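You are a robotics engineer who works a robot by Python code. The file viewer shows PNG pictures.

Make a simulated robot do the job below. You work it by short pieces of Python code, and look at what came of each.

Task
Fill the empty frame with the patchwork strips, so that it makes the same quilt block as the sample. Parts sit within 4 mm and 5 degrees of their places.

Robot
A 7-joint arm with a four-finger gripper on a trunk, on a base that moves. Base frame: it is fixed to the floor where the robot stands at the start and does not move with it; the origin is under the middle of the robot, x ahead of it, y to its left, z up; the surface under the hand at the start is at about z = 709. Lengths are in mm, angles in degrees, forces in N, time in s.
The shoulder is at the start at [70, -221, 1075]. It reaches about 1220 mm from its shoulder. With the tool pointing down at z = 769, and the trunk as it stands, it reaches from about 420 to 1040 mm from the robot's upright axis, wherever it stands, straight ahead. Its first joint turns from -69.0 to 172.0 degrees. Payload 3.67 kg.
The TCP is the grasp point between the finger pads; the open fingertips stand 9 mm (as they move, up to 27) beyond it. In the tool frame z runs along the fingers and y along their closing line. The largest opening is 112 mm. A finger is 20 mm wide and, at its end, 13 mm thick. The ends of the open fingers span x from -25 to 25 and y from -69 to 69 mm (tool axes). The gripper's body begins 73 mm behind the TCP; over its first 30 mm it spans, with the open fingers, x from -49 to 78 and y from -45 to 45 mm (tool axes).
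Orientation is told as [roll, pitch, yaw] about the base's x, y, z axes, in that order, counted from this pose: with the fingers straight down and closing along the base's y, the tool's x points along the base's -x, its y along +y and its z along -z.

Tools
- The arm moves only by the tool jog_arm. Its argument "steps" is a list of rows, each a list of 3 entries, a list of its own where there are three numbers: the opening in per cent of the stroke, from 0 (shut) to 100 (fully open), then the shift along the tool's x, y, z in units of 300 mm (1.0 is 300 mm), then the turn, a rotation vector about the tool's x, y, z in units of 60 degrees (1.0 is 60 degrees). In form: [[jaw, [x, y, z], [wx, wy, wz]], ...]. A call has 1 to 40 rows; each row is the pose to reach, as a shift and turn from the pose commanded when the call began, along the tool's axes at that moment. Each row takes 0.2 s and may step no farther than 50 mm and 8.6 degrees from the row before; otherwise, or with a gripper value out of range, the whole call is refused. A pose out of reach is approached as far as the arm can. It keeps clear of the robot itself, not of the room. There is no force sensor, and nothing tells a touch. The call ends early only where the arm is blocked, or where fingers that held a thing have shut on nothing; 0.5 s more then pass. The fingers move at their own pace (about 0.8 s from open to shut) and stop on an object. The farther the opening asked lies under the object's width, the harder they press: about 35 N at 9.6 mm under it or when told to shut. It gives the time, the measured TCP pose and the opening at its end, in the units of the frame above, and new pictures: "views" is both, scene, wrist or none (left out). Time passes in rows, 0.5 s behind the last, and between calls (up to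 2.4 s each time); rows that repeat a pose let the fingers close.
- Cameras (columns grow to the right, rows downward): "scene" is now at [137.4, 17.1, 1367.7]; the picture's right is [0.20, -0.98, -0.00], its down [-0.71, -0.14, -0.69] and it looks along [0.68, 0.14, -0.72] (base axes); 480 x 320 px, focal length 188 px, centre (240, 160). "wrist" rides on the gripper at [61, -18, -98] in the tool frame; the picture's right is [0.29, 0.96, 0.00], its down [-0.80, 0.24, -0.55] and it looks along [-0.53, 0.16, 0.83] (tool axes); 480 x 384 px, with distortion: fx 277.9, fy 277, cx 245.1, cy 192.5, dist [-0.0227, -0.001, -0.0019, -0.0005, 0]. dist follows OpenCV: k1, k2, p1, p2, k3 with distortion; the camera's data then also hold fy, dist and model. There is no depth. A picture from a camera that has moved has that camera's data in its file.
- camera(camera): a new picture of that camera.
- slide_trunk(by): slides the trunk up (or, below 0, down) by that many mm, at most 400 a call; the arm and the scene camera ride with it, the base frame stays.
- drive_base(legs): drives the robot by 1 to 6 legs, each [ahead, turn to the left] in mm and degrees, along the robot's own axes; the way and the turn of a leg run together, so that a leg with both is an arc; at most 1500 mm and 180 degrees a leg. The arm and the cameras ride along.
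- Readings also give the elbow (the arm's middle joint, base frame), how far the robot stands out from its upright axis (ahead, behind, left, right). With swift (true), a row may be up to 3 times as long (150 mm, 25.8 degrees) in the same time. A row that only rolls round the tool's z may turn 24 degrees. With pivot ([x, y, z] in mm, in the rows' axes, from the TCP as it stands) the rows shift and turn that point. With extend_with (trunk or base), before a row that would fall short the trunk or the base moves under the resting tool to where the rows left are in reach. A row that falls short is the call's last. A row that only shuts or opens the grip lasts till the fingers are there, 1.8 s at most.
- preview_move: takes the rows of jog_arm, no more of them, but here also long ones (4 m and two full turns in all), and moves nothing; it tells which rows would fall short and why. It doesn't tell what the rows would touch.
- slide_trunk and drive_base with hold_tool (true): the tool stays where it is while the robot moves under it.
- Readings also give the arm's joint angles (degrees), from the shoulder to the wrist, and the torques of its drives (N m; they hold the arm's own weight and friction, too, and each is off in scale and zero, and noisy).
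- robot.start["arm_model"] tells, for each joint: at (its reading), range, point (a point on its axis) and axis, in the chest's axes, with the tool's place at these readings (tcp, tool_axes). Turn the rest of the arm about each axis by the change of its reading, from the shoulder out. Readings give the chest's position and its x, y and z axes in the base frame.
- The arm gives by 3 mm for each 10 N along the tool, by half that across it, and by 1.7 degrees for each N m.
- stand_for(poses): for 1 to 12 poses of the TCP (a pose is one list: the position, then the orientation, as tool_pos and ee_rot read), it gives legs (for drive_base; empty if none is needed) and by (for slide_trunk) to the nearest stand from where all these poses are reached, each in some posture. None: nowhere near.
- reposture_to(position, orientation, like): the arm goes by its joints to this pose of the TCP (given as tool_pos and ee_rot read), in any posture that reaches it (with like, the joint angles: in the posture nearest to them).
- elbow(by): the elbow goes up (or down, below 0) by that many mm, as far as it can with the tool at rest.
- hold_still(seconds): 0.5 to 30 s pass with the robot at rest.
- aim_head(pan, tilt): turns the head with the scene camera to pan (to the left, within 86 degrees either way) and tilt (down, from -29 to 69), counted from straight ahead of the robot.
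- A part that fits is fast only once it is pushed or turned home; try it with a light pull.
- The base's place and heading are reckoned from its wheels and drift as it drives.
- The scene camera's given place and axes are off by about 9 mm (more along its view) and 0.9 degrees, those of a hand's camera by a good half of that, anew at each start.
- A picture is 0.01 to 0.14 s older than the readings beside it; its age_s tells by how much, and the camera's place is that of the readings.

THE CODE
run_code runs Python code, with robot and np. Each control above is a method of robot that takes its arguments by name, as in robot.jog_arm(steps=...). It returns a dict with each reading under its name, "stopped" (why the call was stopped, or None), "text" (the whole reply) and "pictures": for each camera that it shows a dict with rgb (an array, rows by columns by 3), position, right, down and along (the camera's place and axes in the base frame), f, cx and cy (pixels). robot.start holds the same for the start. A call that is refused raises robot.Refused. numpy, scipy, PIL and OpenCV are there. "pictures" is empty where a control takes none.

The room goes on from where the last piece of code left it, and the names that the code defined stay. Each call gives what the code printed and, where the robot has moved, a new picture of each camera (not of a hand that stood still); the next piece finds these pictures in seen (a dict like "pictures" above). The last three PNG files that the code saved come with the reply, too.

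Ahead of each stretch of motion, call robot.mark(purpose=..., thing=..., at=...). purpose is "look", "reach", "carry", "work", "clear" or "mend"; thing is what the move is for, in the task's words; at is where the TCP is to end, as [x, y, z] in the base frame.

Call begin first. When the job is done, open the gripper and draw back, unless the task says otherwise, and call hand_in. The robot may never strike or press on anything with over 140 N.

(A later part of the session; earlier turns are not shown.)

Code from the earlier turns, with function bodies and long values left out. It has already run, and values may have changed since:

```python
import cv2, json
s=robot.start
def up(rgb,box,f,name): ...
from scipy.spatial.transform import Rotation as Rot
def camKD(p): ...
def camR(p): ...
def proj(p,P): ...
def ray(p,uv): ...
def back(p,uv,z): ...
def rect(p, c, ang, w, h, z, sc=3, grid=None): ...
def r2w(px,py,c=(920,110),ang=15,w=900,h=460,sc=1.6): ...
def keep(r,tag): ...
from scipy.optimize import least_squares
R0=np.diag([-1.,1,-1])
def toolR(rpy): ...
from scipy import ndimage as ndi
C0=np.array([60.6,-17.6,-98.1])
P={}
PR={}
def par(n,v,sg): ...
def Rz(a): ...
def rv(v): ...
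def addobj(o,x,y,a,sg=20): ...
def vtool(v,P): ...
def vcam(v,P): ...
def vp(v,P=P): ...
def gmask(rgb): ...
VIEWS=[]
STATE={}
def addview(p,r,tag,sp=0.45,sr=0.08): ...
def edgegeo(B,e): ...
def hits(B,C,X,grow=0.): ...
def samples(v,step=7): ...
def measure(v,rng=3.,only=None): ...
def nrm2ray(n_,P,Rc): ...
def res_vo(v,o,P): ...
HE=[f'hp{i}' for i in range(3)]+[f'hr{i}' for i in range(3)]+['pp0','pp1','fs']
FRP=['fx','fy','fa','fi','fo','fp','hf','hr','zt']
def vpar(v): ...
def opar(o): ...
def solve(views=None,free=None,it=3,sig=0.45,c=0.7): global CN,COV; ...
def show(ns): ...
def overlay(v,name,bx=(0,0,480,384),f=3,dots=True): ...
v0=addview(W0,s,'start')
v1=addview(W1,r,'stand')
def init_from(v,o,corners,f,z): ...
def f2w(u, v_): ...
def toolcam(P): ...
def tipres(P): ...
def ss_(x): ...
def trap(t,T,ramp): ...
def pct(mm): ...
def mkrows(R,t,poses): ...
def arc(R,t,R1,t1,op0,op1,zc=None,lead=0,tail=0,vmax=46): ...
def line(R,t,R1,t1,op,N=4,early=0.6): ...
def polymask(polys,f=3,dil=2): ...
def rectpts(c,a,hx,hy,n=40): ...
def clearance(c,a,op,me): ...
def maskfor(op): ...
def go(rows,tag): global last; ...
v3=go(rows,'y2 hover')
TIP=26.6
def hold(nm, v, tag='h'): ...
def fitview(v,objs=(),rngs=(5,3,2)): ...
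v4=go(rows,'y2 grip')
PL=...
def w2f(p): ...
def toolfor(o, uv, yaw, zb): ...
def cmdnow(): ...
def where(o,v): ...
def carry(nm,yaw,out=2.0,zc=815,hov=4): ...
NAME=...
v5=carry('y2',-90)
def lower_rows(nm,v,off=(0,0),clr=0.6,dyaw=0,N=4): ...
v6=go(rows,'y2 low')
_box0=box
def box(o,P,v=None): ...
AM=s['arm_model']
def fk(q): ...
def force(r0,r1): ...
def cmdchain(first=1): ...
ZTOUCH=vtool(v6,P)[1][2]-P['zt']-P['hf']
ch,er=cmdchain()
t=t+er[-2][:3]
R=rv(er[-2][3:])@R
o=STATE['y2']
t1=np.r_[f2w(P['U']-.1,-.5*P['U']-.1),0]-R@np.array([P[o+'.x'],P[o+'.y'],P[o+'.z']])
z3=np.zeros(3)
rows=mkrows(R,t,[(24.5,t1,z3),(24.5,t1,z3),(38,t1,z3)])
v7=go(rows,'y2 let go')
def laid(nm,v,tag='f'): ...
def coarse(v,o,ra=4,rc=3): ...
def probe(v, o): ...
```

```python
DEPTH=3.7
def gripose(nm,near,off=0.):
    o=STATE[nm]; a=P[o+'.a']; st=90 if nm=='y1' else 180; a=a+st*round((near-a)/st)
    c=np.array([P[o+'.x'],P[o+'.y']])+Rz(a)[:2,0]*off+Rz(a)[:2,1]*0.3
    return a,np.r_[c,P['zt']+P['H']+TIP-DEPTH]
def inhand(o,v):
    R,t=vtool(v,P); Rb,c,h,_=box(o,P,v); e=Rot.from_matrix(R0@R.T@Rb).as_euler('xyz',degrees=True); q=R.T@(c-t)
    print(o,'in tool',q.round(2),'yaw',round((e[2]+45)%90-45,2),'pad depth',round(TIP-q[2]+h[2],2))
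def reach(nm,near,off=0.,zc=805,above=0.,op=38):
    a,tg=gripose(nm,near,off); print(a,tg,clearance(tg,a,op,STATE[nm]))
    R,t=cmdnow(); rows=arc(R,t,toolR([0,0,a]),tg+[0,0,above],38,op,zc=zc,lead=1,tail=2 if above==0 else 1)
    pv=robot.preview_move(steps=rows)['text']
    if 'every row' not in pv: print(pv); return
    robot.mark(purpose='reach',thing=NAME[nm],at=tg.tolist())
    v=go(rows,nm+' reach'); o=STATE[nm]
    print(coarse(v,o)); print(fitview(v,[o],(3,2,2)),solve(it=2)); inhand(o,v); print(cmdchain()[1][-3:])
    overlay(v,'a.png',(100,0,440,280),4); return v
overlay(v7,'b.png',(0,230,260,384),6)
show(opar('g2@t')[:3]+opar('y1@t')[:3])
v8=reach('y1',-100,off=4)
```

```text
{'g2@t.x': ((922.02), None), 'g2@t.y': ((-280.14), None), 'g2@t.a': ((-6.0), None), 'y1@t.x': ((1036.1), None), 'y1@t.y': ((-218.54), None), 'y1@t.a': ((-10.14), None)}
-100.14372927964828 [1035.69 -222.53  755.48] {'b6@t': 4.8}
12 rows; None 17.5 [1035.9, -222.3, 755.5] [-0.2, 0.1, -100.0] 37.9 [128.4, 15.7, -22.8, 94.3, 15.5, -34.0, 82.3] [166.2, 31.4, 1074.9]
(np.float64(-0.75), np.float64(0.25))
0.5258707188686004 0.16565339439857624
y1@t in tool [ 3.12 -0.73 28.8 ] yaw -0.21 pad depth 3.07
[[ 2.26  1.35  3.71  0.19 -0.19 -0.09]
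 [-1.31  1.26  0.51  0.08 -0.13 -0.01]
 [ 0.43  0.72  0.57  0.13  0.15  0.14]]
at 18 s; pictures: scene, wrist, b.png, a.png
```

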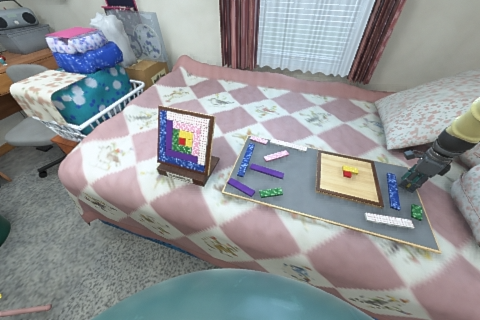

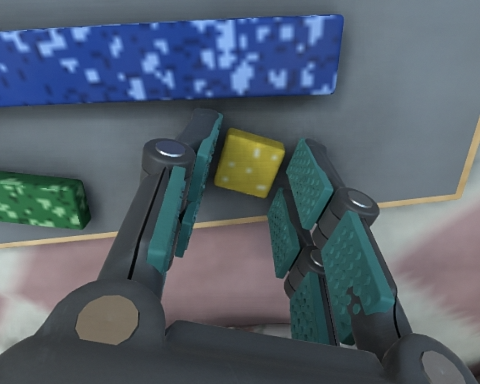

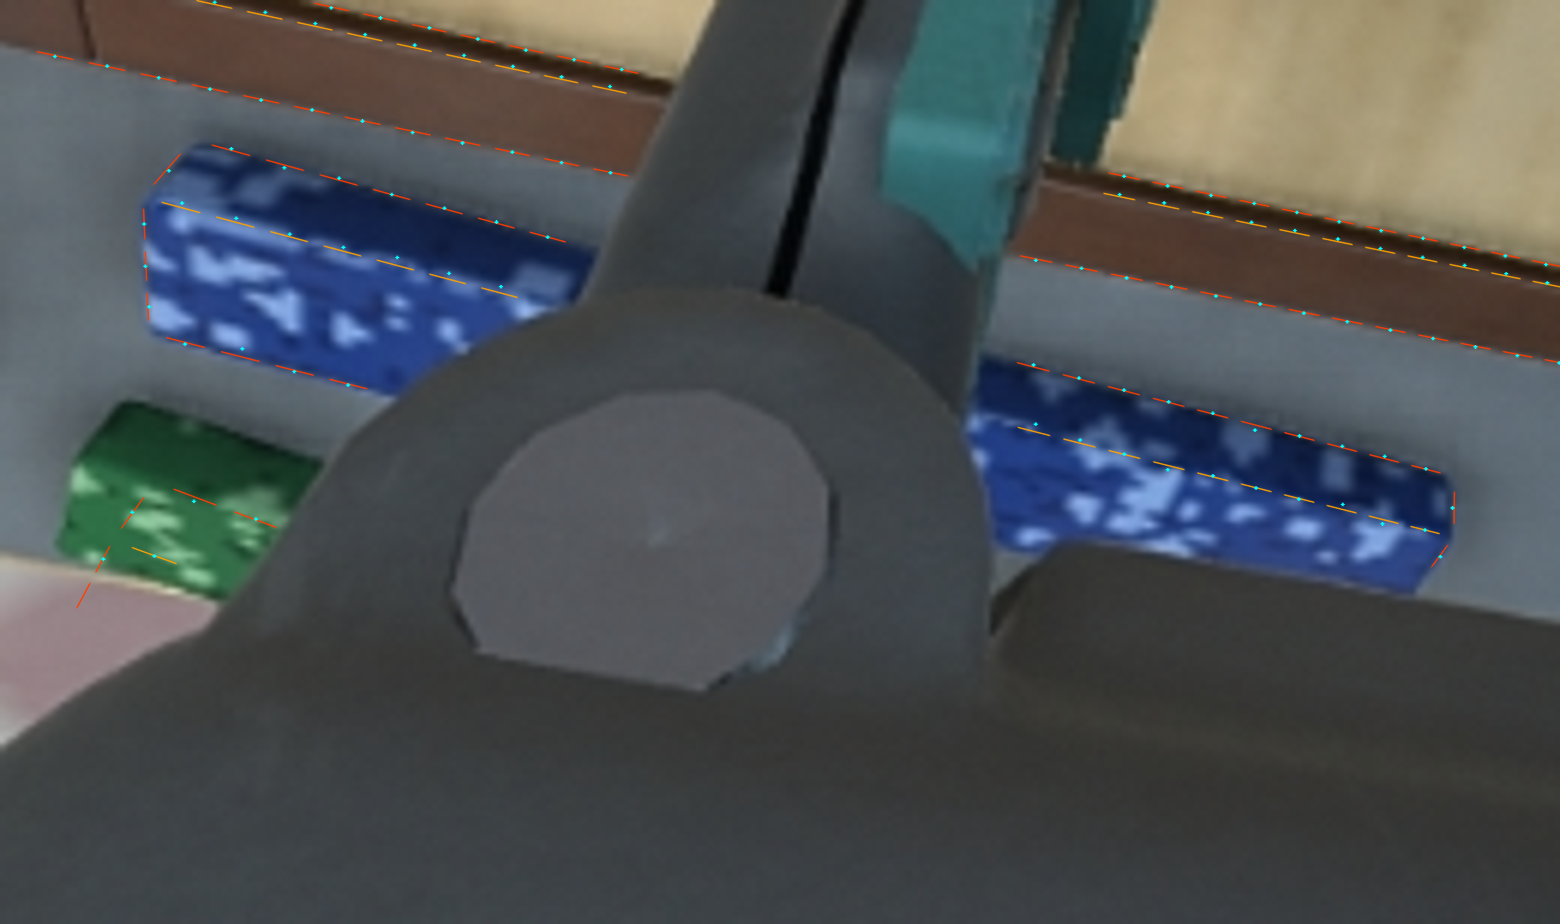

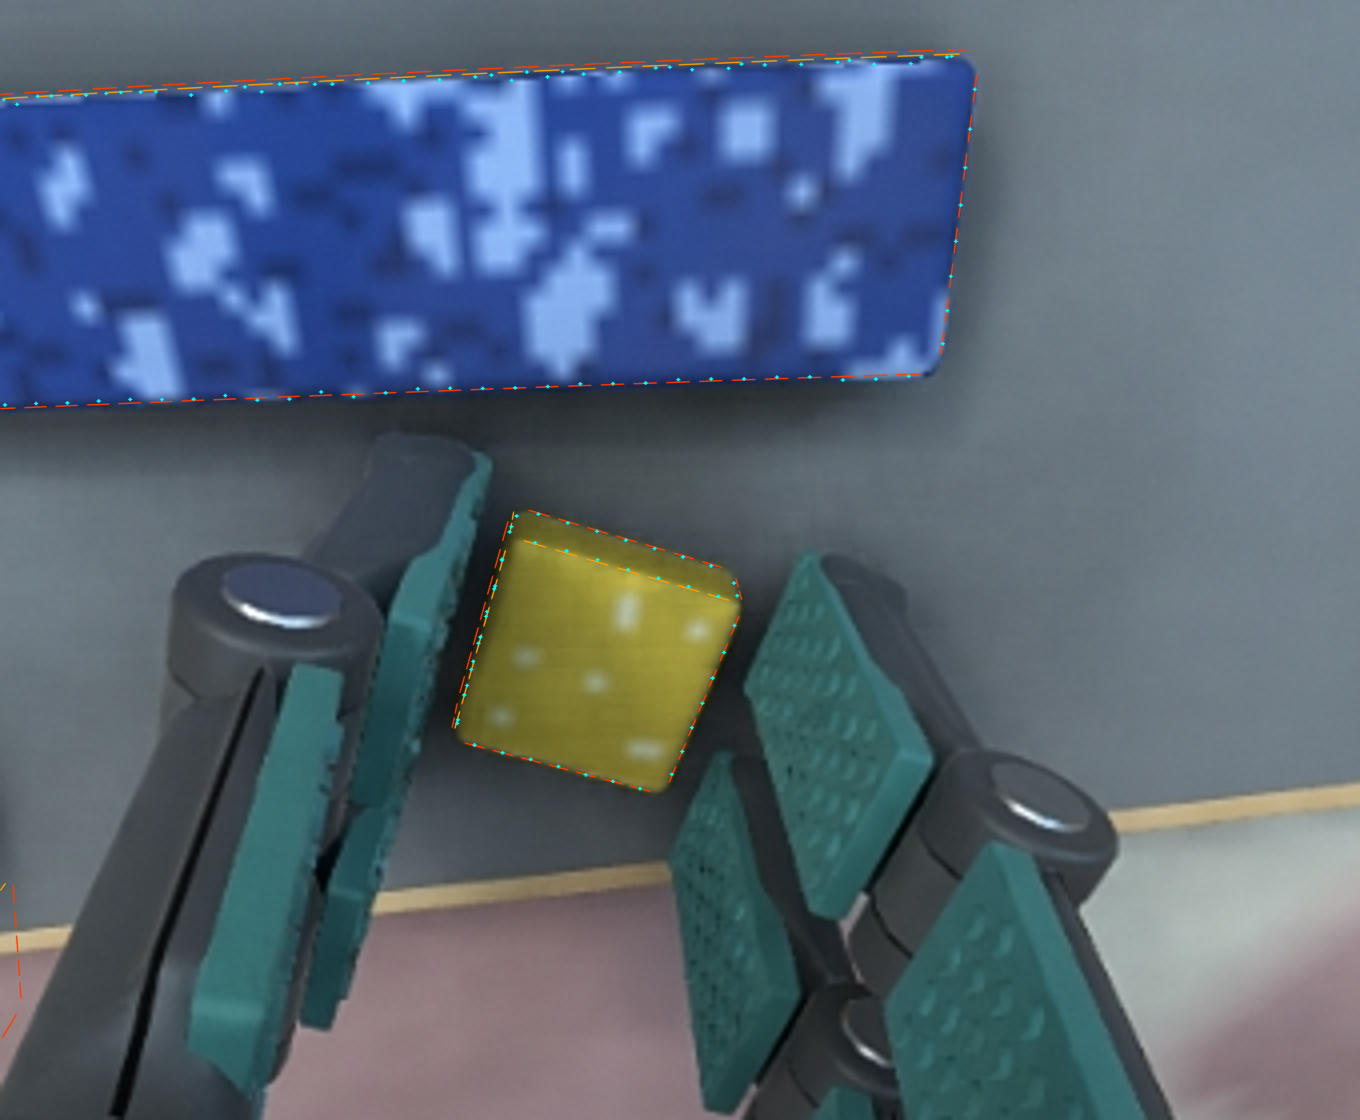

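```python
zt_=P['zt']+P['H']
A_=back(vp(v7),np.array([(75,462),(55,555)])/6+[0,230],zt_); B_=back(vp(v8),[(77,197),(84,228)],zt_); print(A_,B_)
c=(A_.mean(0)+B_.mean(0))/2; d=B_.mean(0)-A_.mean(0); addobj('g2@t',c[0],c[1],np.degrees(np.arctan2(d[1],d[0])))
for rng in (4,3,2):
    for v in VIEWS[1:]: measure(v,rng,['g2@t'])
    solve(VIEWS,opar('g2@t')[:3])
v0['skip']={'y1@t','y2@t'}
for v in VIEWS: measure(v,2)
print(solve()); show(HE+FRP+['U','g','H','rb']+opar('g2@t')[:3]); inhand('y1@t',v8)
def carry(nm,yaw,out=2.0,zc=812,hov=3.5,sq=24.5,dz=0.):
    v=VIEWS[-1]; R,t=vtool(v,P); Rb,c,h,_=box(STATE[nm],P,v); q=R.T@(c-t); o=nm+'@h'
    par(o+'.x',q[0],.5);par(o+'.y',-.42,.3);par(o+'.z',q[2]+dz,.5);par(o+'.a',0,.4);par(o+'.rx',0,1.2);par(o+'.ry',0,.6)
    pl=PL[nm]; uv=np.array(pl[:2])*P['U']-out*np.array(pl[3])+EXO.get(nm,(0,0))
    R,t=cmdnow(); R1,t1=toolfor(o,uv,P['fa']+yaw,P['zt']+P['hf']+P['H']+hov)
    pre=[[pct(sq),[0,0,-dz/300],[0,0,0]]]
    if dz: pre=[[VIEWS[-1]['rows'][-1][0]]+pre[0][1:]]+pre
    rows=arc(R,t+[0,0,dz],R1,t1,sq,sq,zc=zc,lead=1.5,tail=1.5)
    for rw in rows: rw[1][2]-=dz/300
    rows=pre+rows
    pv=robot.preview_move(steps=rows)['text']
    if 'every row' not in pv: print(pv); return
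    robot.mark(purpose='carry',thing=NAME[nm],at=[float(t1[0]),float(t1[1]),776.])
    STATE[nm]=o
    v=go(rows,nm+' over place'); print(t1)
    print(fitview(v,[o],(4,3,2,2)),solve(it=2)); show(opar(o)[:6]); where(o,v); print(cmdchain()[1][-3:])
    overlay(v,'a.png',(60,0,440,300),4); return v
EXO={}
v9=carry('y1',-90)
```

```text
[[ 887.04 -243.64  732.52]
 [ 887.21 -272.2   732.52]] [[ 946.86 -247.01  732.52]
 [ 946.23 -269.15  732.52]]
0.16888003128121695
{'hp0': ((5.25), 0.32), 'hp1': ((-2.43), 0.25), 'hp2': ((-0.13), 0.55), 'hr0': ((0.59), 0.06), 'hr1': ((0.29), 0.07), 'hr2': ((0.03), 0.07), 'pp0': ((-0.58), 0.27), 'pp1': ((-0.46), 0.28), 'fs': ((-0.0), 0.0), 'fx': ((951.25), 0.26), 'fy': ((-5.2), 0.25), 'fa': ((15.29), 0.08), 'fi': ((105.47), 0.13), 'fo': ((119.44), 0.15), 'fp': ((119.69), 0.23), 'hf': ((12.08), 0.17), 'hr': ((3.27), 0.09), 'zt': ((721.91), 0.55), 'U': ((29.92), 0.05), 'g': ((0.48), 0.12), 'H': ((10.76), 0.17), 'rb': ((1.11), 0.21), 'g2@t.x': ((915.92), 0.34), 'g2@t.y': ((-256.4), 0.36), 'g2@t.a': ((0.11), 0.35)}
y1@t in tool [ 3.17 -0.75 28.7 ] yaw -0.25 pad depth 3.28
12 rows; None 20.6 [958.5, -40.2, 783.8] [-0.1, -0.2, -74.9] 29.6 [134.1, 4.3, -11.9, 106.2, 11.3, -28.5, 75.3] [165.8, 31.8, 1075.0]
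[958.98 -39.46 782.33]
0.1938224605882703 0.17127317562827765
{'y1@h.x': ((2.56), 0.26), 'y1@h.y': ((-0.42), 0.3), 'y1@h.z': ((28.16), 0.42), 'y1@h.a': ((0.02), 0.37), 'y1@h.rx': ((0.09), 1.04), 'y1@h.ry': ((-0.33), 0.56)}
y1@h off (far,left) [-2.26 -2.51] yaw off -0.17 tilt [-0.08 -0.49] bottom over floor 16.44
[[-1.33  1.26  0.43  0.08 -0.13 -0.01]
 [ 0.51  0.63  0.37  0.13  0.16  0.17]
 [-0.33  0.12  1.02 -0.15 -0.05 -0.17]]
at 21 s; pictures: scene, wrist, a.png
```

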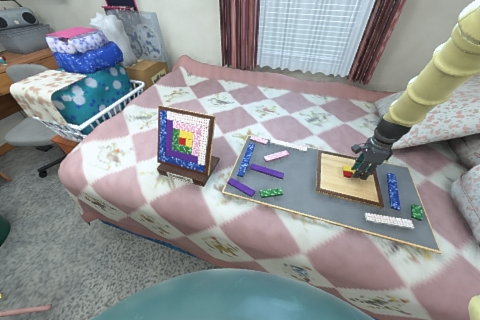

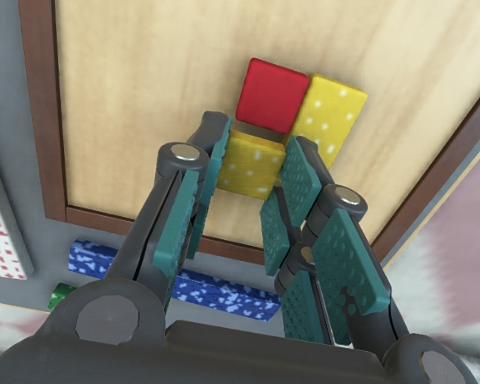

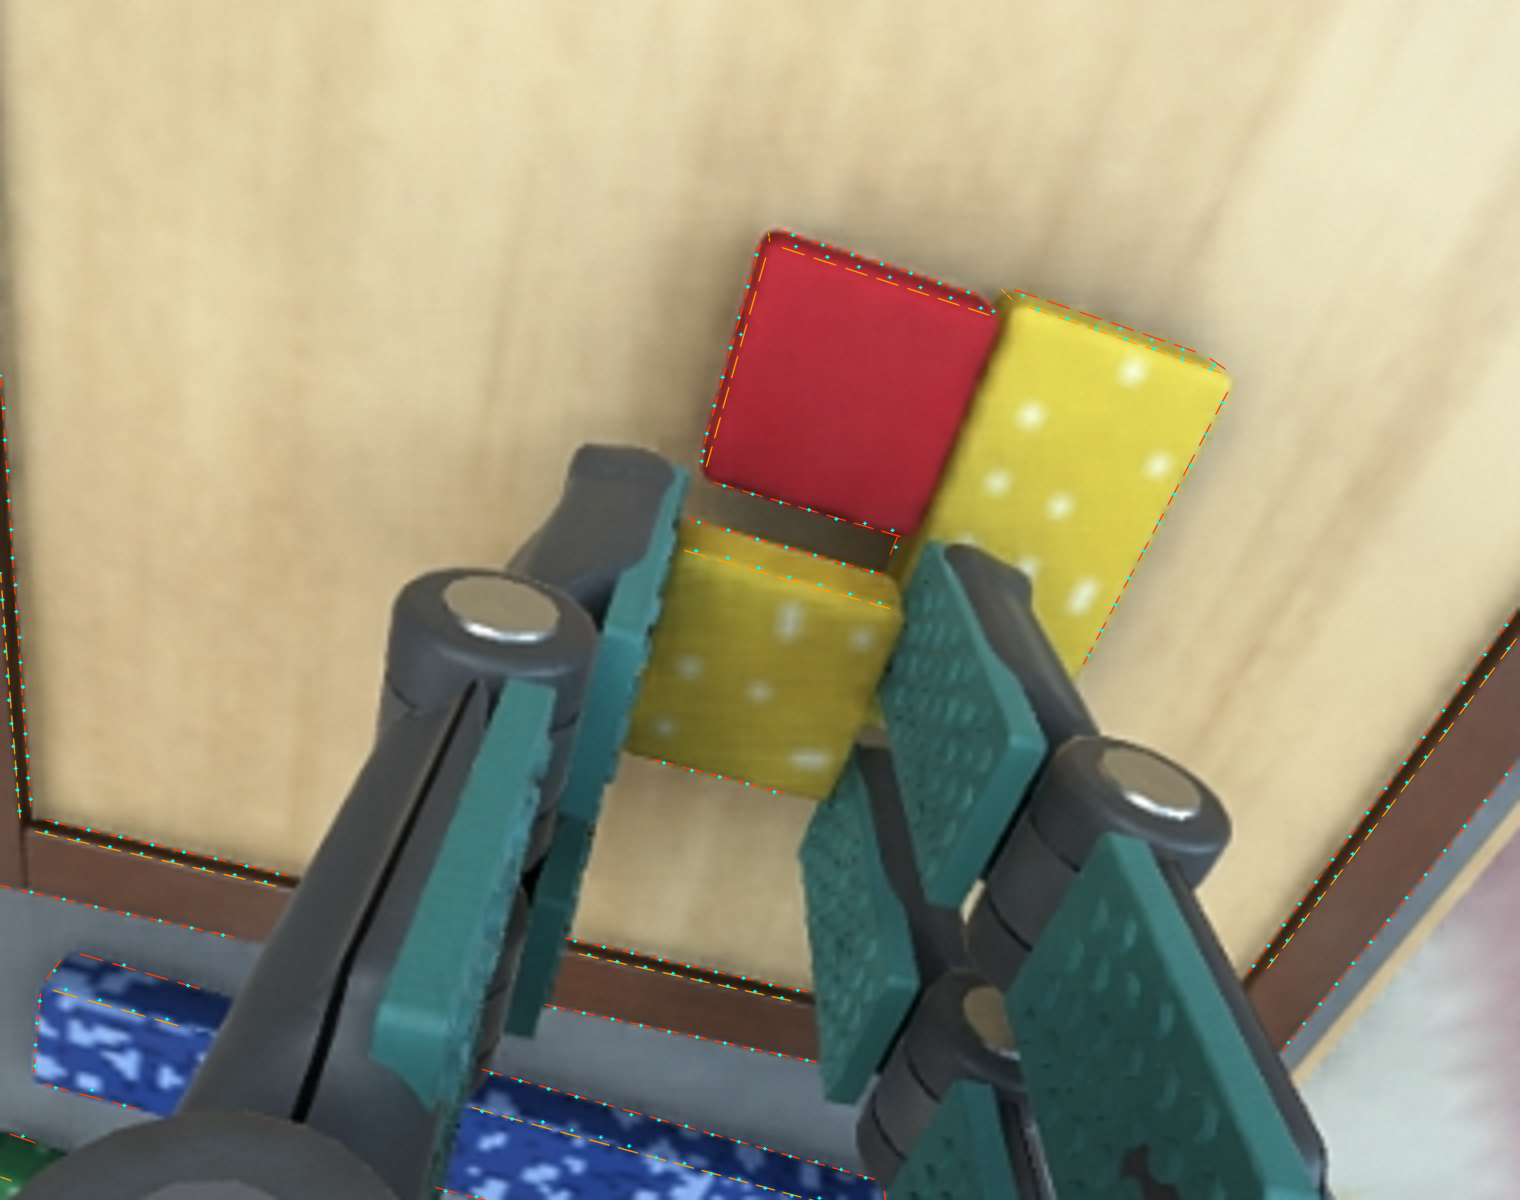

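```python
def lower(nm,off=(0,0),clr=0.9,dyaw=0,release=True,sq=24.5,pre=None,keepf=.7):
    v=VIEWS[-1]; o=STATE[nm]; pl=PL[nm]; ch,er=cmdchain(); R,t=ch[-1]; t=t+keepf*er[-1][:3]; R=rv(keepf*er[-1][3:])@R
    Rb=R@rv([P[o+'.rx'],P[o+'.ry'],0])@R0@Rz(P[o+'.a']); q=np.array([P[o+'.x'],P[o+'.y'],P[o+'.z']])
    ya=np.degrees(np.arctan2(Rb[1,0],Rb[0,0])); dy=-((ya-P['fa']-pl[2]-dyaw+45)%90-45)
    R1=Rz(dy)@R; uv=np.array(pl[:2])*P['U']
    t1=np.r_[f2w(*(uv+off)),0]-R1@q; t1[2]=P['zt']+P['hf']+ZTOUCH+clr
    t0=t.copy() if pre is None else np.r_[f2w(*(uv+pre)),0]-R1@q
    w=Rot.from_matrix(R.T@R1).as_rotvec(); out=[]
    for hz,hx in [(.3,0),(.75,0),(1,.35),(1,.9),(1,1)]:
        p=t0+hx*(t1-t0); p[2]=t[2]+hz*(t1[2]-t[2]); out.append((sq,p,w))
    if release: out.append((38,t1,w))
    v=go(mkrows(R,t,out),nm+(' let go' if release else ' low')); print(t1,'force',force(VIEWS[-2]['r'],v['r']))
    if release: laid(nm,v)
    else:
        o=hold(nm,v,'h2'); print(fitview(v,[o],(4,3,2)),solve(it=2)); show(opar(o)[:6]); where(o,v)
    print(cmdchain()[1][-3:]); overlay(v,'a.png',(100,0,400,300),5,dots=False); return v
def laid(nm,v,tag='f'):
    o=f'{nm}@{tag}'; pl=PL[nm]; q=f2w(pl[0]*P['U'],pl[1]*P['U']); addobj(o,q[0],q[1],P['fa']+pl[2],3)
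    v['objs']=[o if x==STATE[nm] else x for x in v['objs']]; STATE[nm]=o
    v['skip']={o}; fitview(v,[],(4,3)); v['skip']=set(); coarse(v,o)
    print(fitview(v,[o],(2,2)),solve(it=2)); where(o,v); return o
ZTOUCH=vtool(v6,P)[1][2]-P['zt']-P['hf']; print(ZTOUCH)
v10=lower('y1',off=(0.3,1.2)); probe(v10,'y2@f'); probe(v10,'red@f')
```

```text
41.6797506946768
6 rows; None 22.0 [961.7, -34.9, 775.3] [0.1, -0.2, -74.5] 37.9 [133.3, 4.3, -11.4, 105.8, 11.4, -27.8, 75.0] [166.0, 30.8, 1075.4]
[960.08 -35.1  776.15] force [ 0.32 -0.21 -0.73]
0.17641378113413295 0.17101995037148418
y1@f off (far,left) [-0.6  -0.57] yaw off 0.25 tilt [0. 0.] bottom over floor -0.0
[[ 0.48  0.62  0.38  0.13  0.17  0.16]
 [-0.28  0.19  1.06 -0.17 -0.01 -0.19]
 [ 0.03 -0.16 -0.05  0.   -0.19  0.11]]
y2@f off (far,left) [-0.44  1.67] yaw off -0.33 tilt [0. 0.] bottom over floor -0.0
   sd [0.15 0.11 0.46]
red@f off (far,left) [-0.13 -0.22] yaw off -0.05 tilt [0. 0.] bottom over floor -0.0
   sd [0.16 0.08 0.56]
at 22 s; pictures: scene, wrist, a.png
```

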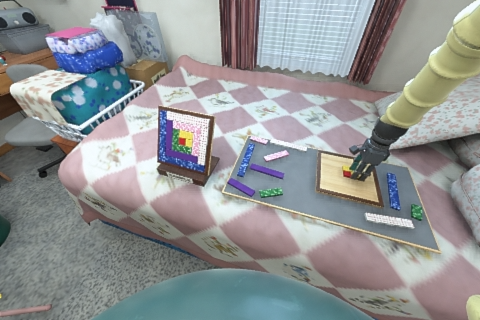

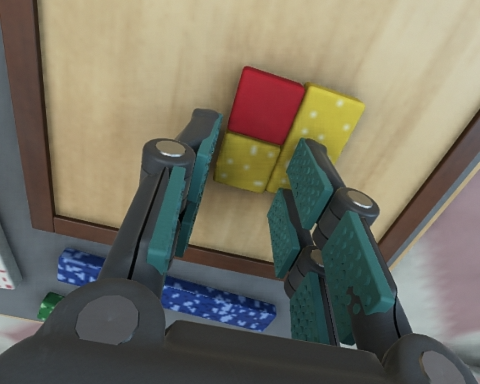

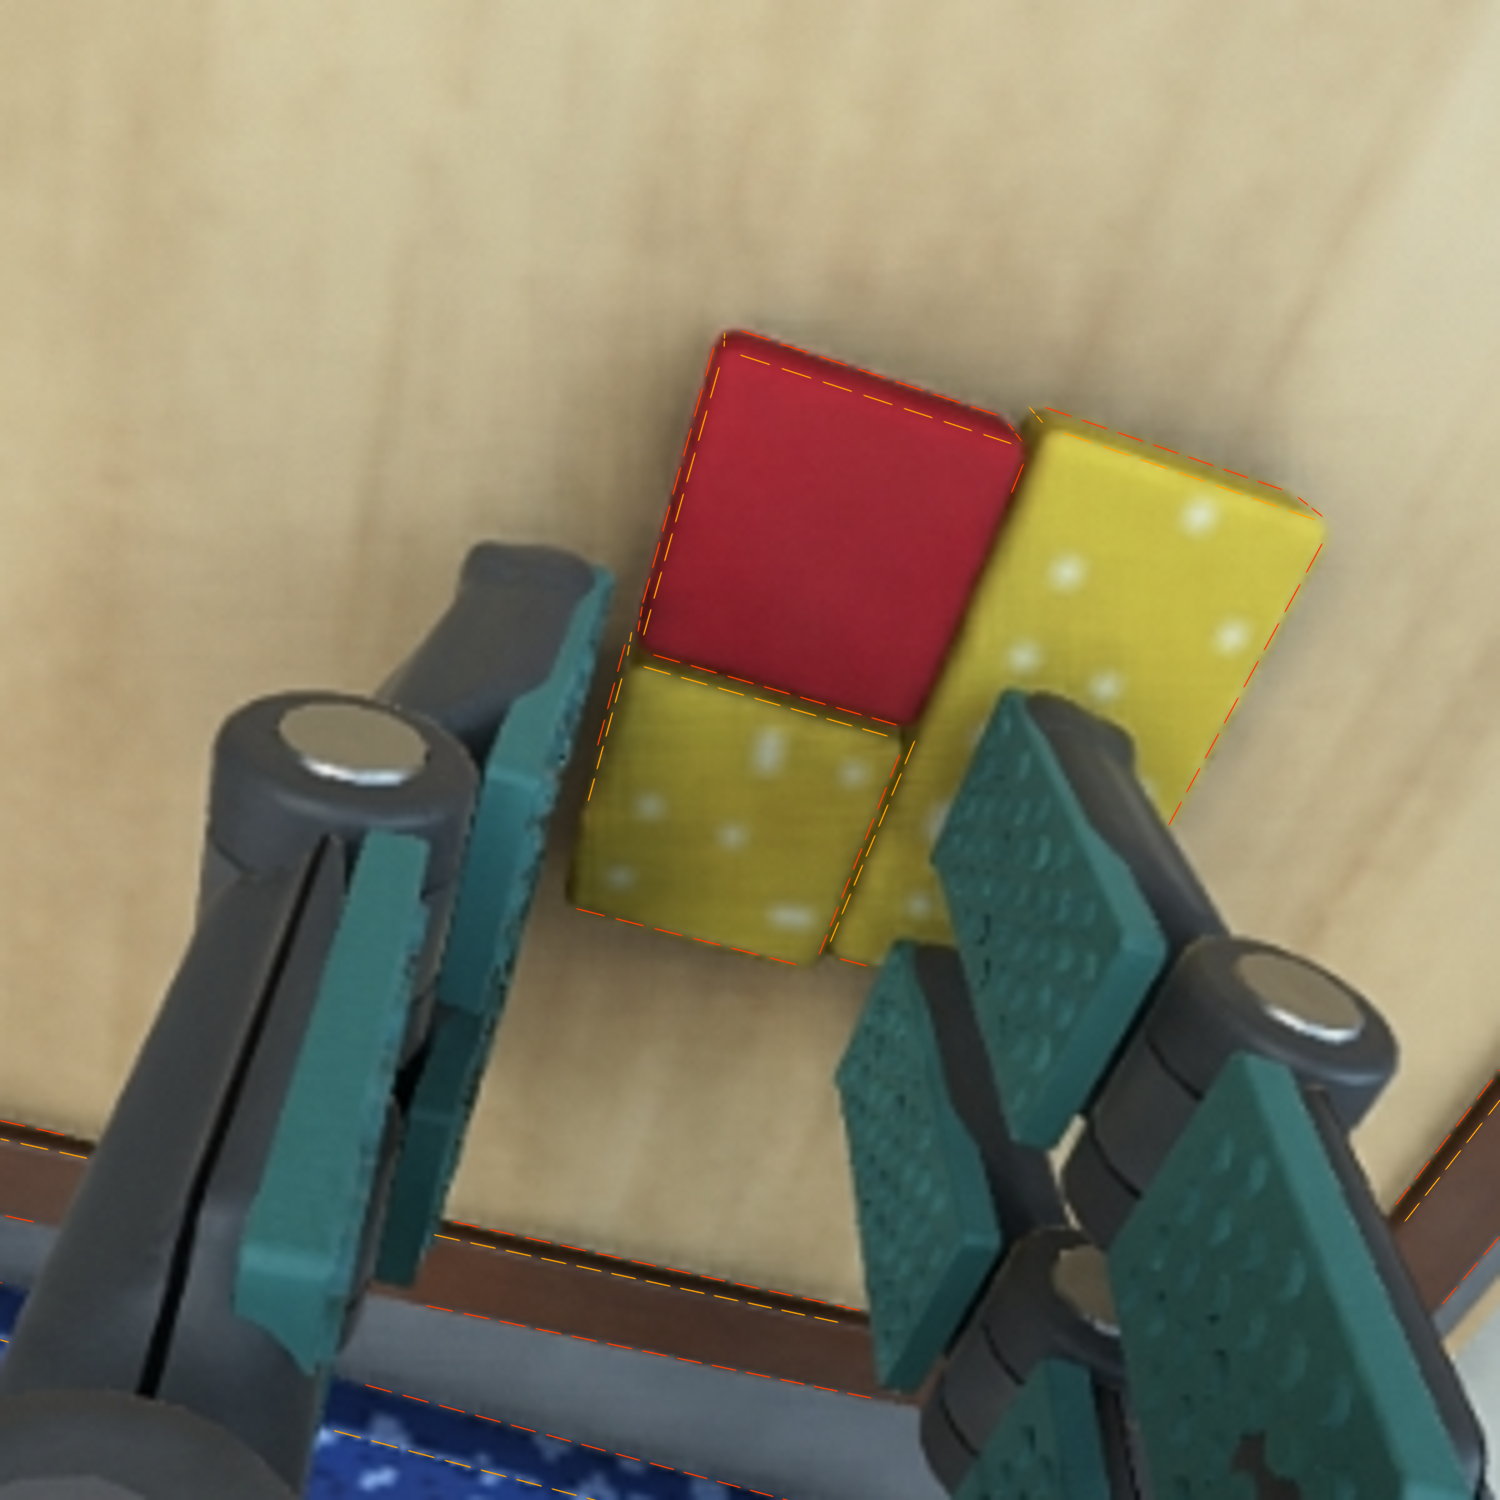

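```python
import time
def renew(v,skip=()):
    out=[]
    for nm,o in list(STATE.items()):
        if '@f' in o and nm!='red' and nm not in skip:
            n2=f"{nm}@f{v['id']}"
            for k,sg in (('.x',.8),('.y',.8),('.a',.5)): par(n2+k,P[o+k],sg)
            v['objs']=[n2 if x==o else x for x in v['objs']]; STATE[nm]=n2; out.append(n2)
    return out
def laid(nm,v,tag='f'):
    old=renew(v,[nm])
    o=f'{nm}@{tag}'; pl=PL[nm]; q=f2w(pl[0]*P['U'],pl[1]*P['U']); addobj(o,q[0],q[1],P['fa']+pl[2],3)
    v['objs']=[o if x==STATE[nm] else x for x in v['objs']]; STATE[nm]=o
    v['skip']={o,*old}; fitview(v,[],(4,3)); v['skip']=set(); coarse(v,o)
    for o2 in old: coarse(v,o2,2,1.5)
    print(fitview(v,[o]+old,(2,2)),solve(it=2))
    for o2 in old+[o]: where(o2,v)
    return o
old=renew(v10,['y1']); fitview(v10,old,(2,2))
t_=time.time(); v11=reach('g2',0); print(time.time()-t_)
```

```text
0.11388760840780826 [ 915.9  -256.08  755.16] {}
16 rows; None 25.6 [916.1, -255.9, 754.1] [-0.1, 0.0, 0.1] 37.9 [142.0, 31.1, -17.5, 112.0, -29.5, -24.4, 15.4] [166.0, 30.5, 1075.7]
(np.float64(-0.25), np.float64(-0.75))
0.2700169206149404 0.1741787181852087
g2@t in tool [-0.42 -1.39 27.66] yaw -0.02 pad depth 4.2
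[[-0.3   0.11  1.08 -0.16 -0.02 -0.19]
 [ 0.01 -0.19 -0.02  0.01 -0.2   0.11]
 [-0.31  0.69 -0.58 -0.11  0.06 -0.01]]
6.241940975189209
at 26 s; pictures: scene, wrist, a.png
```

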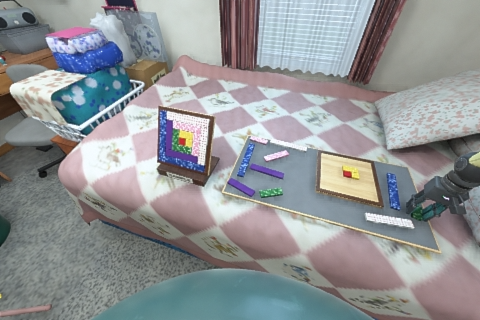

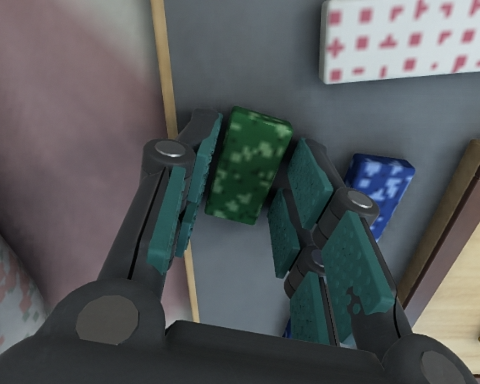

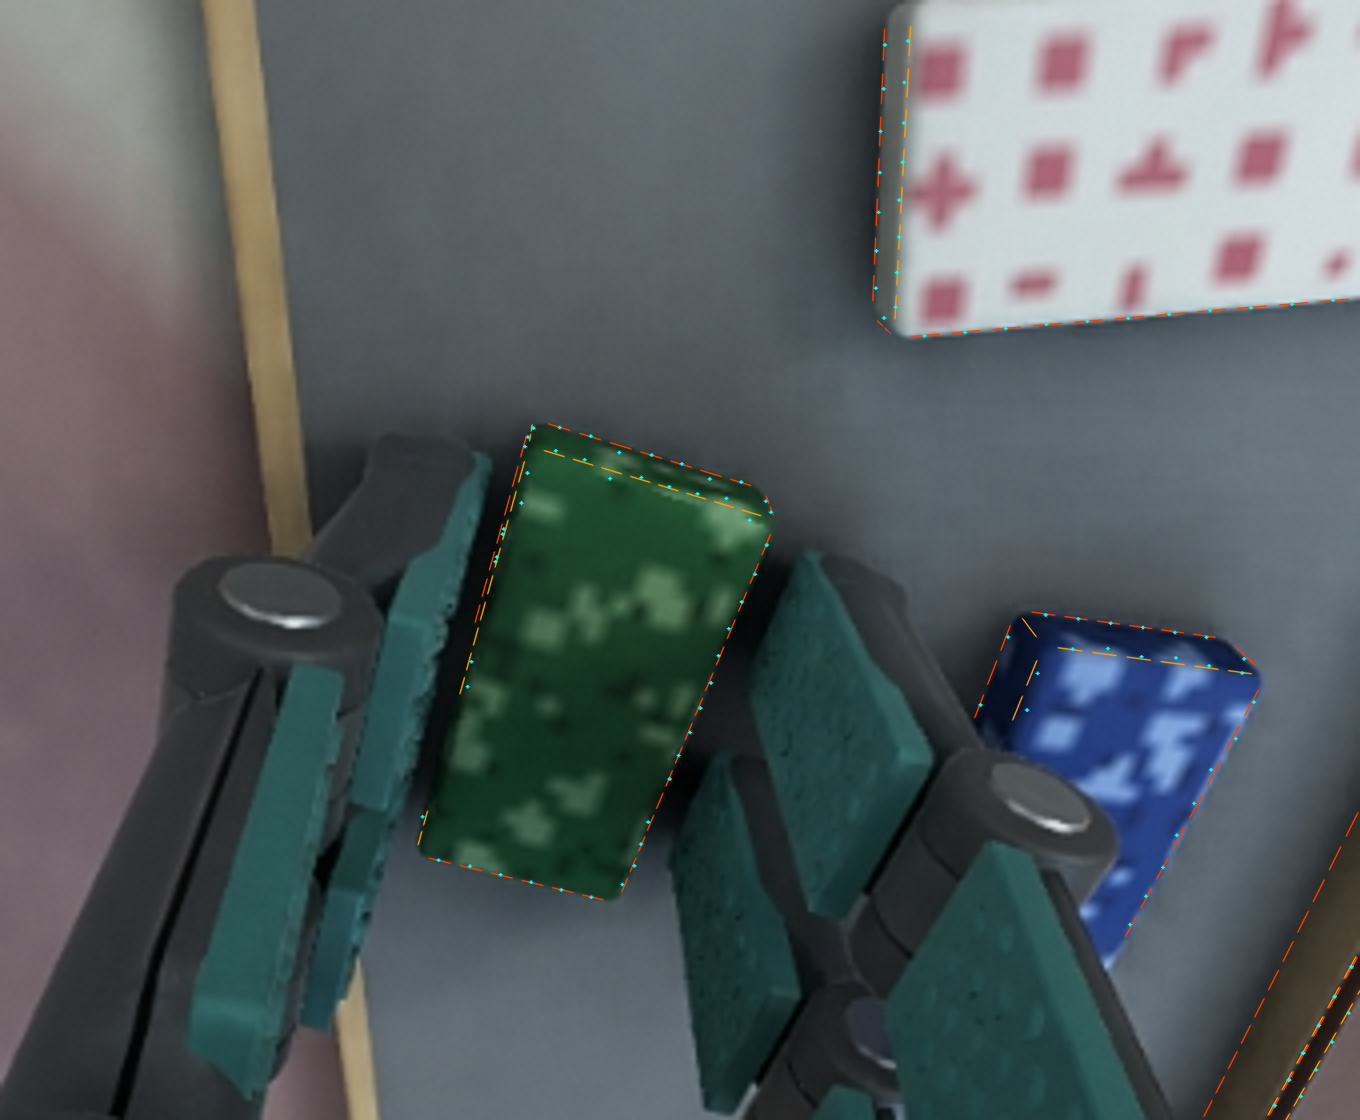

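```python
v12=carry('g2',0,out=3.6,dz=1.0)
```

```text
15 rows; None 29.2 [956.5, 32.1, 781.5] [-0.1, 0.0, 15.0] 29.8 [133.5, 13.8, 4.1, 104.3, -24.9, -31.2, 20.9] [166.0, 30.5, 1075.5]
[956.23  31.32 781.43]
0.32721108359586326 0.18676510427809098
{'g2@h.x': ((-0.0), 0.21), 'g2@h.y': ((-0.32), 0.2), 'g2@h.z': ((28.79), 0.39), 'g2@h.a': ((0.15), 0.34), 'g2@h.rx': ((0.14), 0.95), 'g2@h.ry': ((-0.17), 0.45)}
g2@h off (far,left) [-2.2   5.01] yaw off -0.17 tilt [-0.38 -0.02] bottom over floor 14.79
[[ 0.18 -0.18 -0.1  -0.02 -0.23  0.15]
 [-0.15  0.68 -0.69 -0.1   0.06  0.  ]
 [-1.79  0.9   0.91 -0.26  0.08 -0.35]]
at 29 s; pictures: scene, wrist, a.png
```

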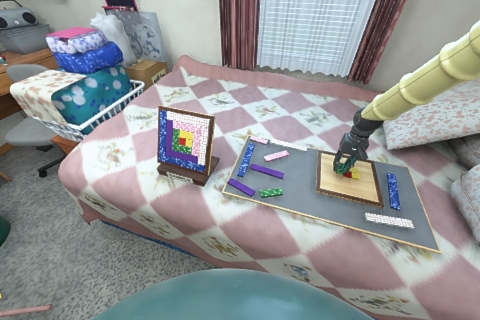

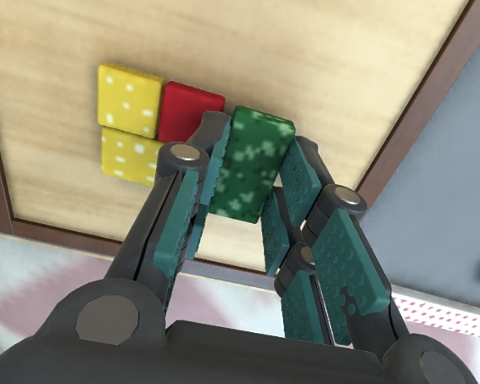

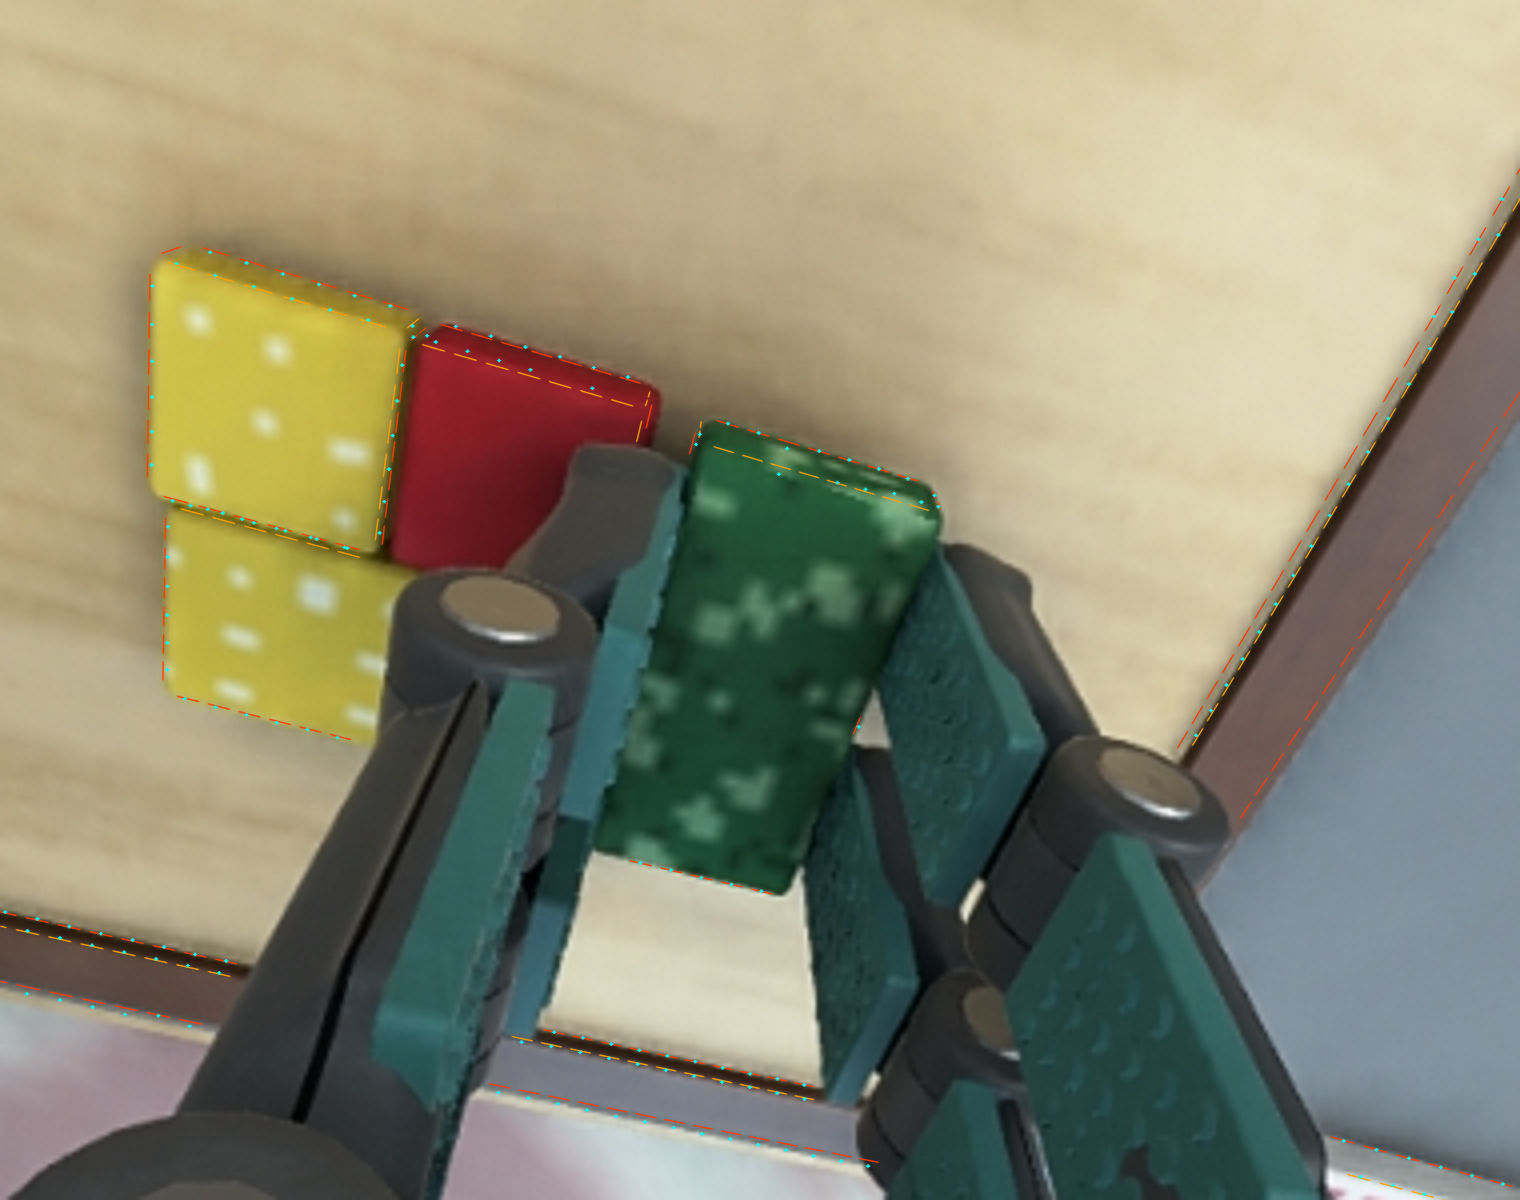

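```python
def coarseview(v,r=2.5):
    for k in vpar(v): P[k]=0.
    S=[x for x in samples(v,9) if '@h' not in x[0] and x[0] not in v.get('skip',())]
    if not S: return
    q=vp(v); X=np.array([x[8] for x in S]); N=np.array([x[6] for x in S])
    def I(u):
        u=u.astype(np.float32); return cv2.remap(v['img'],u[...,0],u[...,1],cv2.INTER_LINEAR,borderMode=cv2.BORDER_REPLICATE)
    g=np.arange(-r,r+.01,.25); D=np.array([(a,b,c) for a in g for b in g for c in np.arange(-1.5,1.51,.5)])
    u=proj(q,X[None]-D[:,None]); sc_=np.sqrt(np.minimum(np.linalg.norm(I(u+N*.9)-I(u-N*.9),axis=2),90)).sum(1)-.5*(D**2).sum(1)
    d=D[np.argmax(sc_)]
    for i in range(3): P[f"{v['id']}.t{i}"]=float(d[i])
    return d
def fitview(v,objs=(),rngs=(2.5,2,2),cv_=True):
    if cv_: print('view shift',coarseview(v))
    fr_=vpar(v)+[k for o in objs for k in P if k.startswith(o+'.')]
    for o in objs:
        if '@h' in o: coarse(v,o,2.5,.5)
    for rng in rngs: measure(v,min(rng,2.5)); e=solve([v],fr_)
    return e
for v in VIEWS[1:]:
    for i in range(3): PR[f"{v['id']}.t{i}"]=(0,.6)
v12['obs']={}; solve(); 
print(fitview(v12,['g2@h']),solve()); measure(v12,2); solve(); where('g2@h',v12); print(cmdchain()[1][-4:])
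for nm in ('red','y1','y2'): where(STATE[nm],v12)
show(HE+FRP+['U','g','H','rb'])
overlay(v12,'a.png',(60,0,480,320),4)
```

```text
view shift [-0.75 -1.75 -0.5 ]
0.32654025360657485 0.18111376453356032
g2@h off (far,left) [-1.71  3.85] yaw off -0.09 tilt [-0.15 -0.21] bottom over floor 13.64
[[-0.16  0.13  1.11 -0.17 -0.03 -0.19]
 [ 0.19 -0.18  0.01 -0.   -0.19  0.11]
 [-0.35  0.74 -0.63 -0.12  0.06 -0.  ]
 [-1.25  0.01 -0.02 -0.15  0.   -0.25]]
red@f off (far,left) [-0.18 -0.18] yaw off 0.15 tilt [0. 0.] bottom over floor -0.0
y1@f off (far,left) [-0.43 -0.63] yaw off 0.1 tilt [0. 0.] bottom over floor -0.0
y2@fv10 off (far,left) [-0.48  1.62] yaw off -0.25 tilt [0. 0.] bottom over floor -0.0
{'hp0': ((5.39), 0.28), 'hp1': ((-2.66), 0.21), 'hp2': ((0.05), 0.43), 'hr0': ((0.55), 0.04), 'hr1': ((0.29), 0.06), 'hr2': ((0.02), 0.07), 'pp0': ((-0.58), 0.25), 'pp1': ((-0.39), 0.27), 'fs': ((-0.0), 0.0), 'fx': ((951.15), 0.24), 'fy': ((-5.06), 0.23), 'fa': ((15.25), 0.07), 'fi': ((105.56), 0.13), 'fo': ((119.62), 0.15), 'fp': ((119.86), 0.23), 'hf': ((11.93), 0.12), 'hr': ((3.25), 0.06), 'zt': ((721.75), 0.43), 'U': ((29.95), 0.04), 'g': ((0.59), 0.1), 'H': ((10.49), 0.14), 'rb': ((0.83), 0.19)}
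at 29 s; pictures: a.png
```

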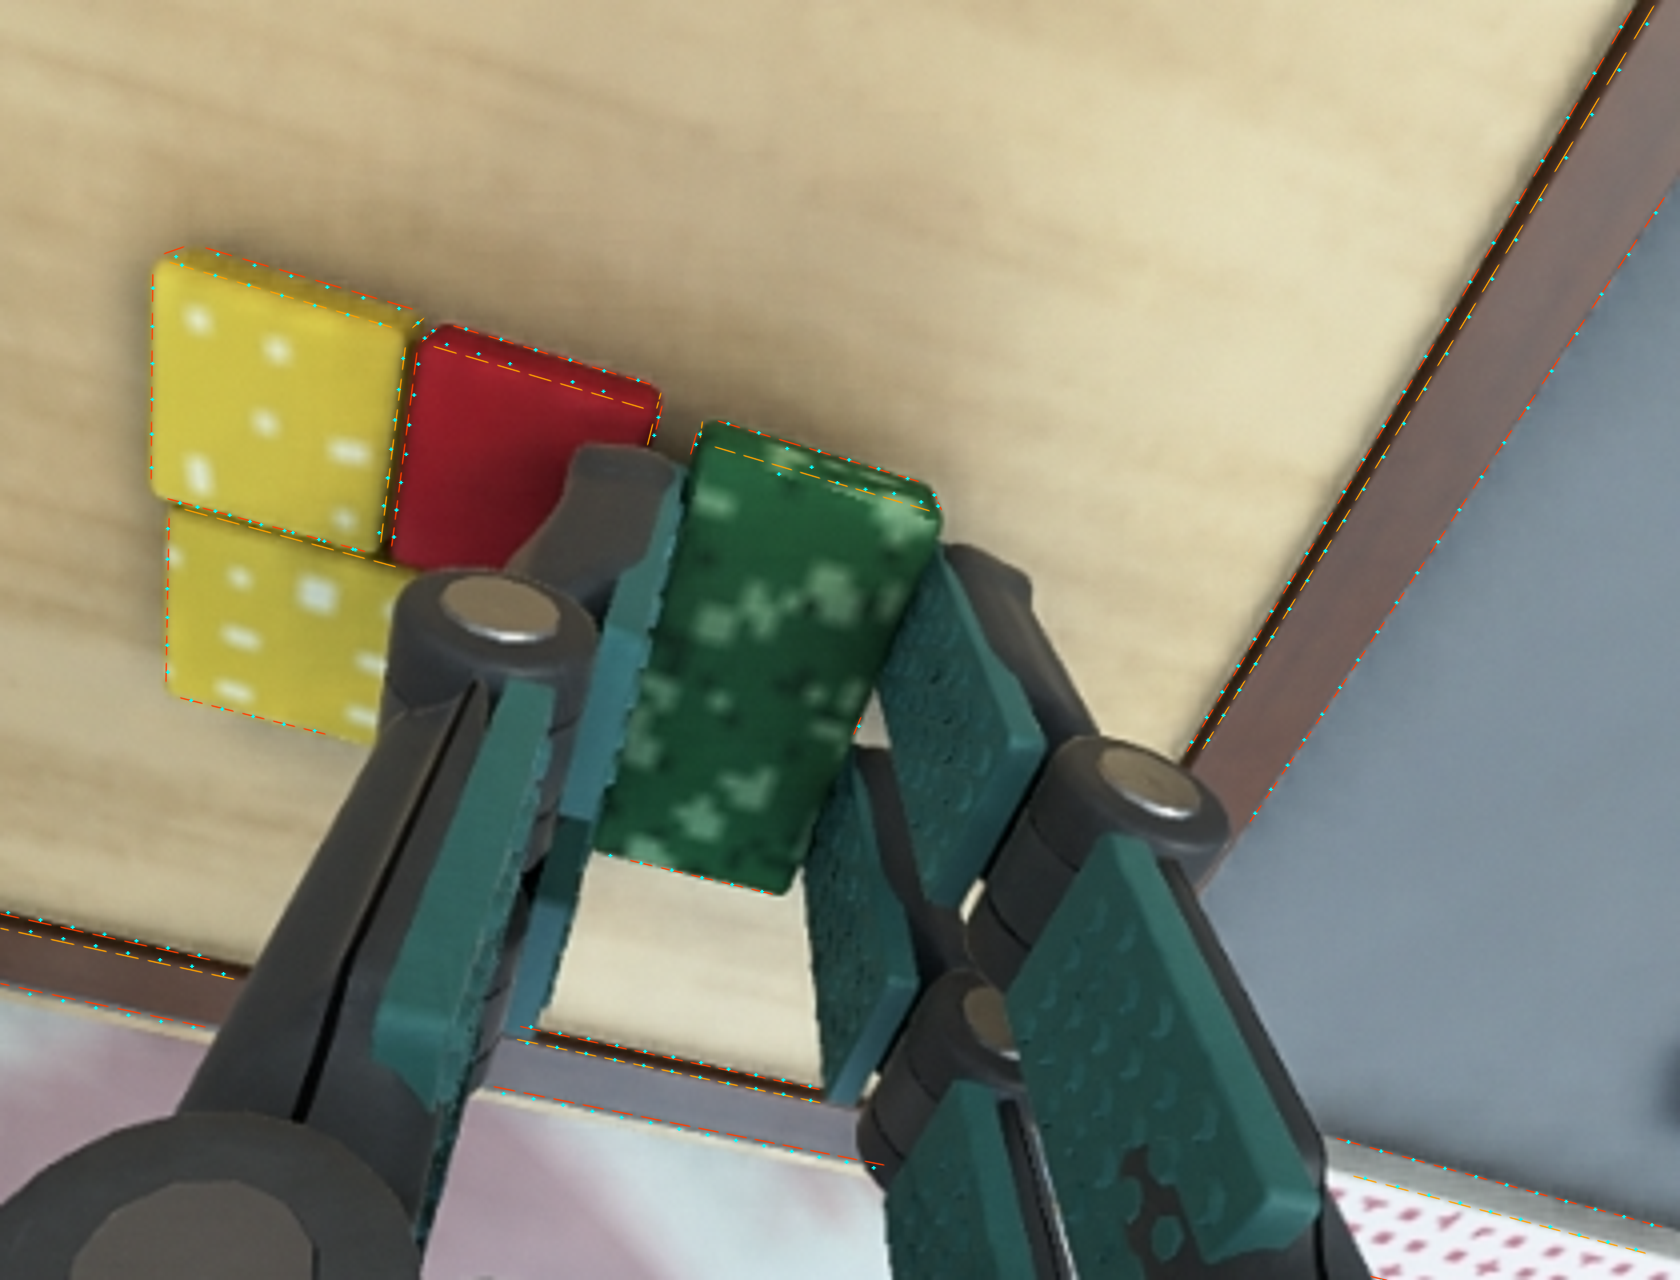

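```python
ZTOUCH=vtool(v6,P)[1][2]-P['zt']-P['hf']; print(ZTOUCH)
v13=lower('g2',off=(-0.3,-1.0),keepf=.45)
```

```text
41.65203416636766
6 rows; None 30.7 [959.3, 29.1, 777.2] [-0.1, 0.0, 15.0] 38.0 [133.0, 14.1, 3.9, 103.9, -24.9, -31.1, 20.5] [165.9, 30.7, 1075.5]
[957.54  27.1  776.24] force [ 0.17 -0.09 -0.78]
view shift [-1.25 -1.25  0.  ]
view shift [-1.   -1.25  0.  ]
0.23246065600586696 0.1852920552062316
y1@fv13 off (far,left) [-0.26 -0.57] yaw off -0.06 tilt [0. 0.] bottom over floor -0.0
y2@fv13 off (far,left) [-0.12  0.34] yaw off -0.09 tilt [0. 0.] bottom over floor -0.0
g2@f off (far,left) [-0.18 -0.31] yaw off 0.3 tilt [0. 0.] bottom over floor -0.0
[[-0.34  0.68 -0.73 -0.11  0.06  0.01]
 [-1.22  0.16 -0.08 -0.15 -0.   -0.22]
 [-0.15  0.71  0.91 -0.12  0.   -0.2 ]]
at 31 s; pictures: scene, wrist, a.png
```

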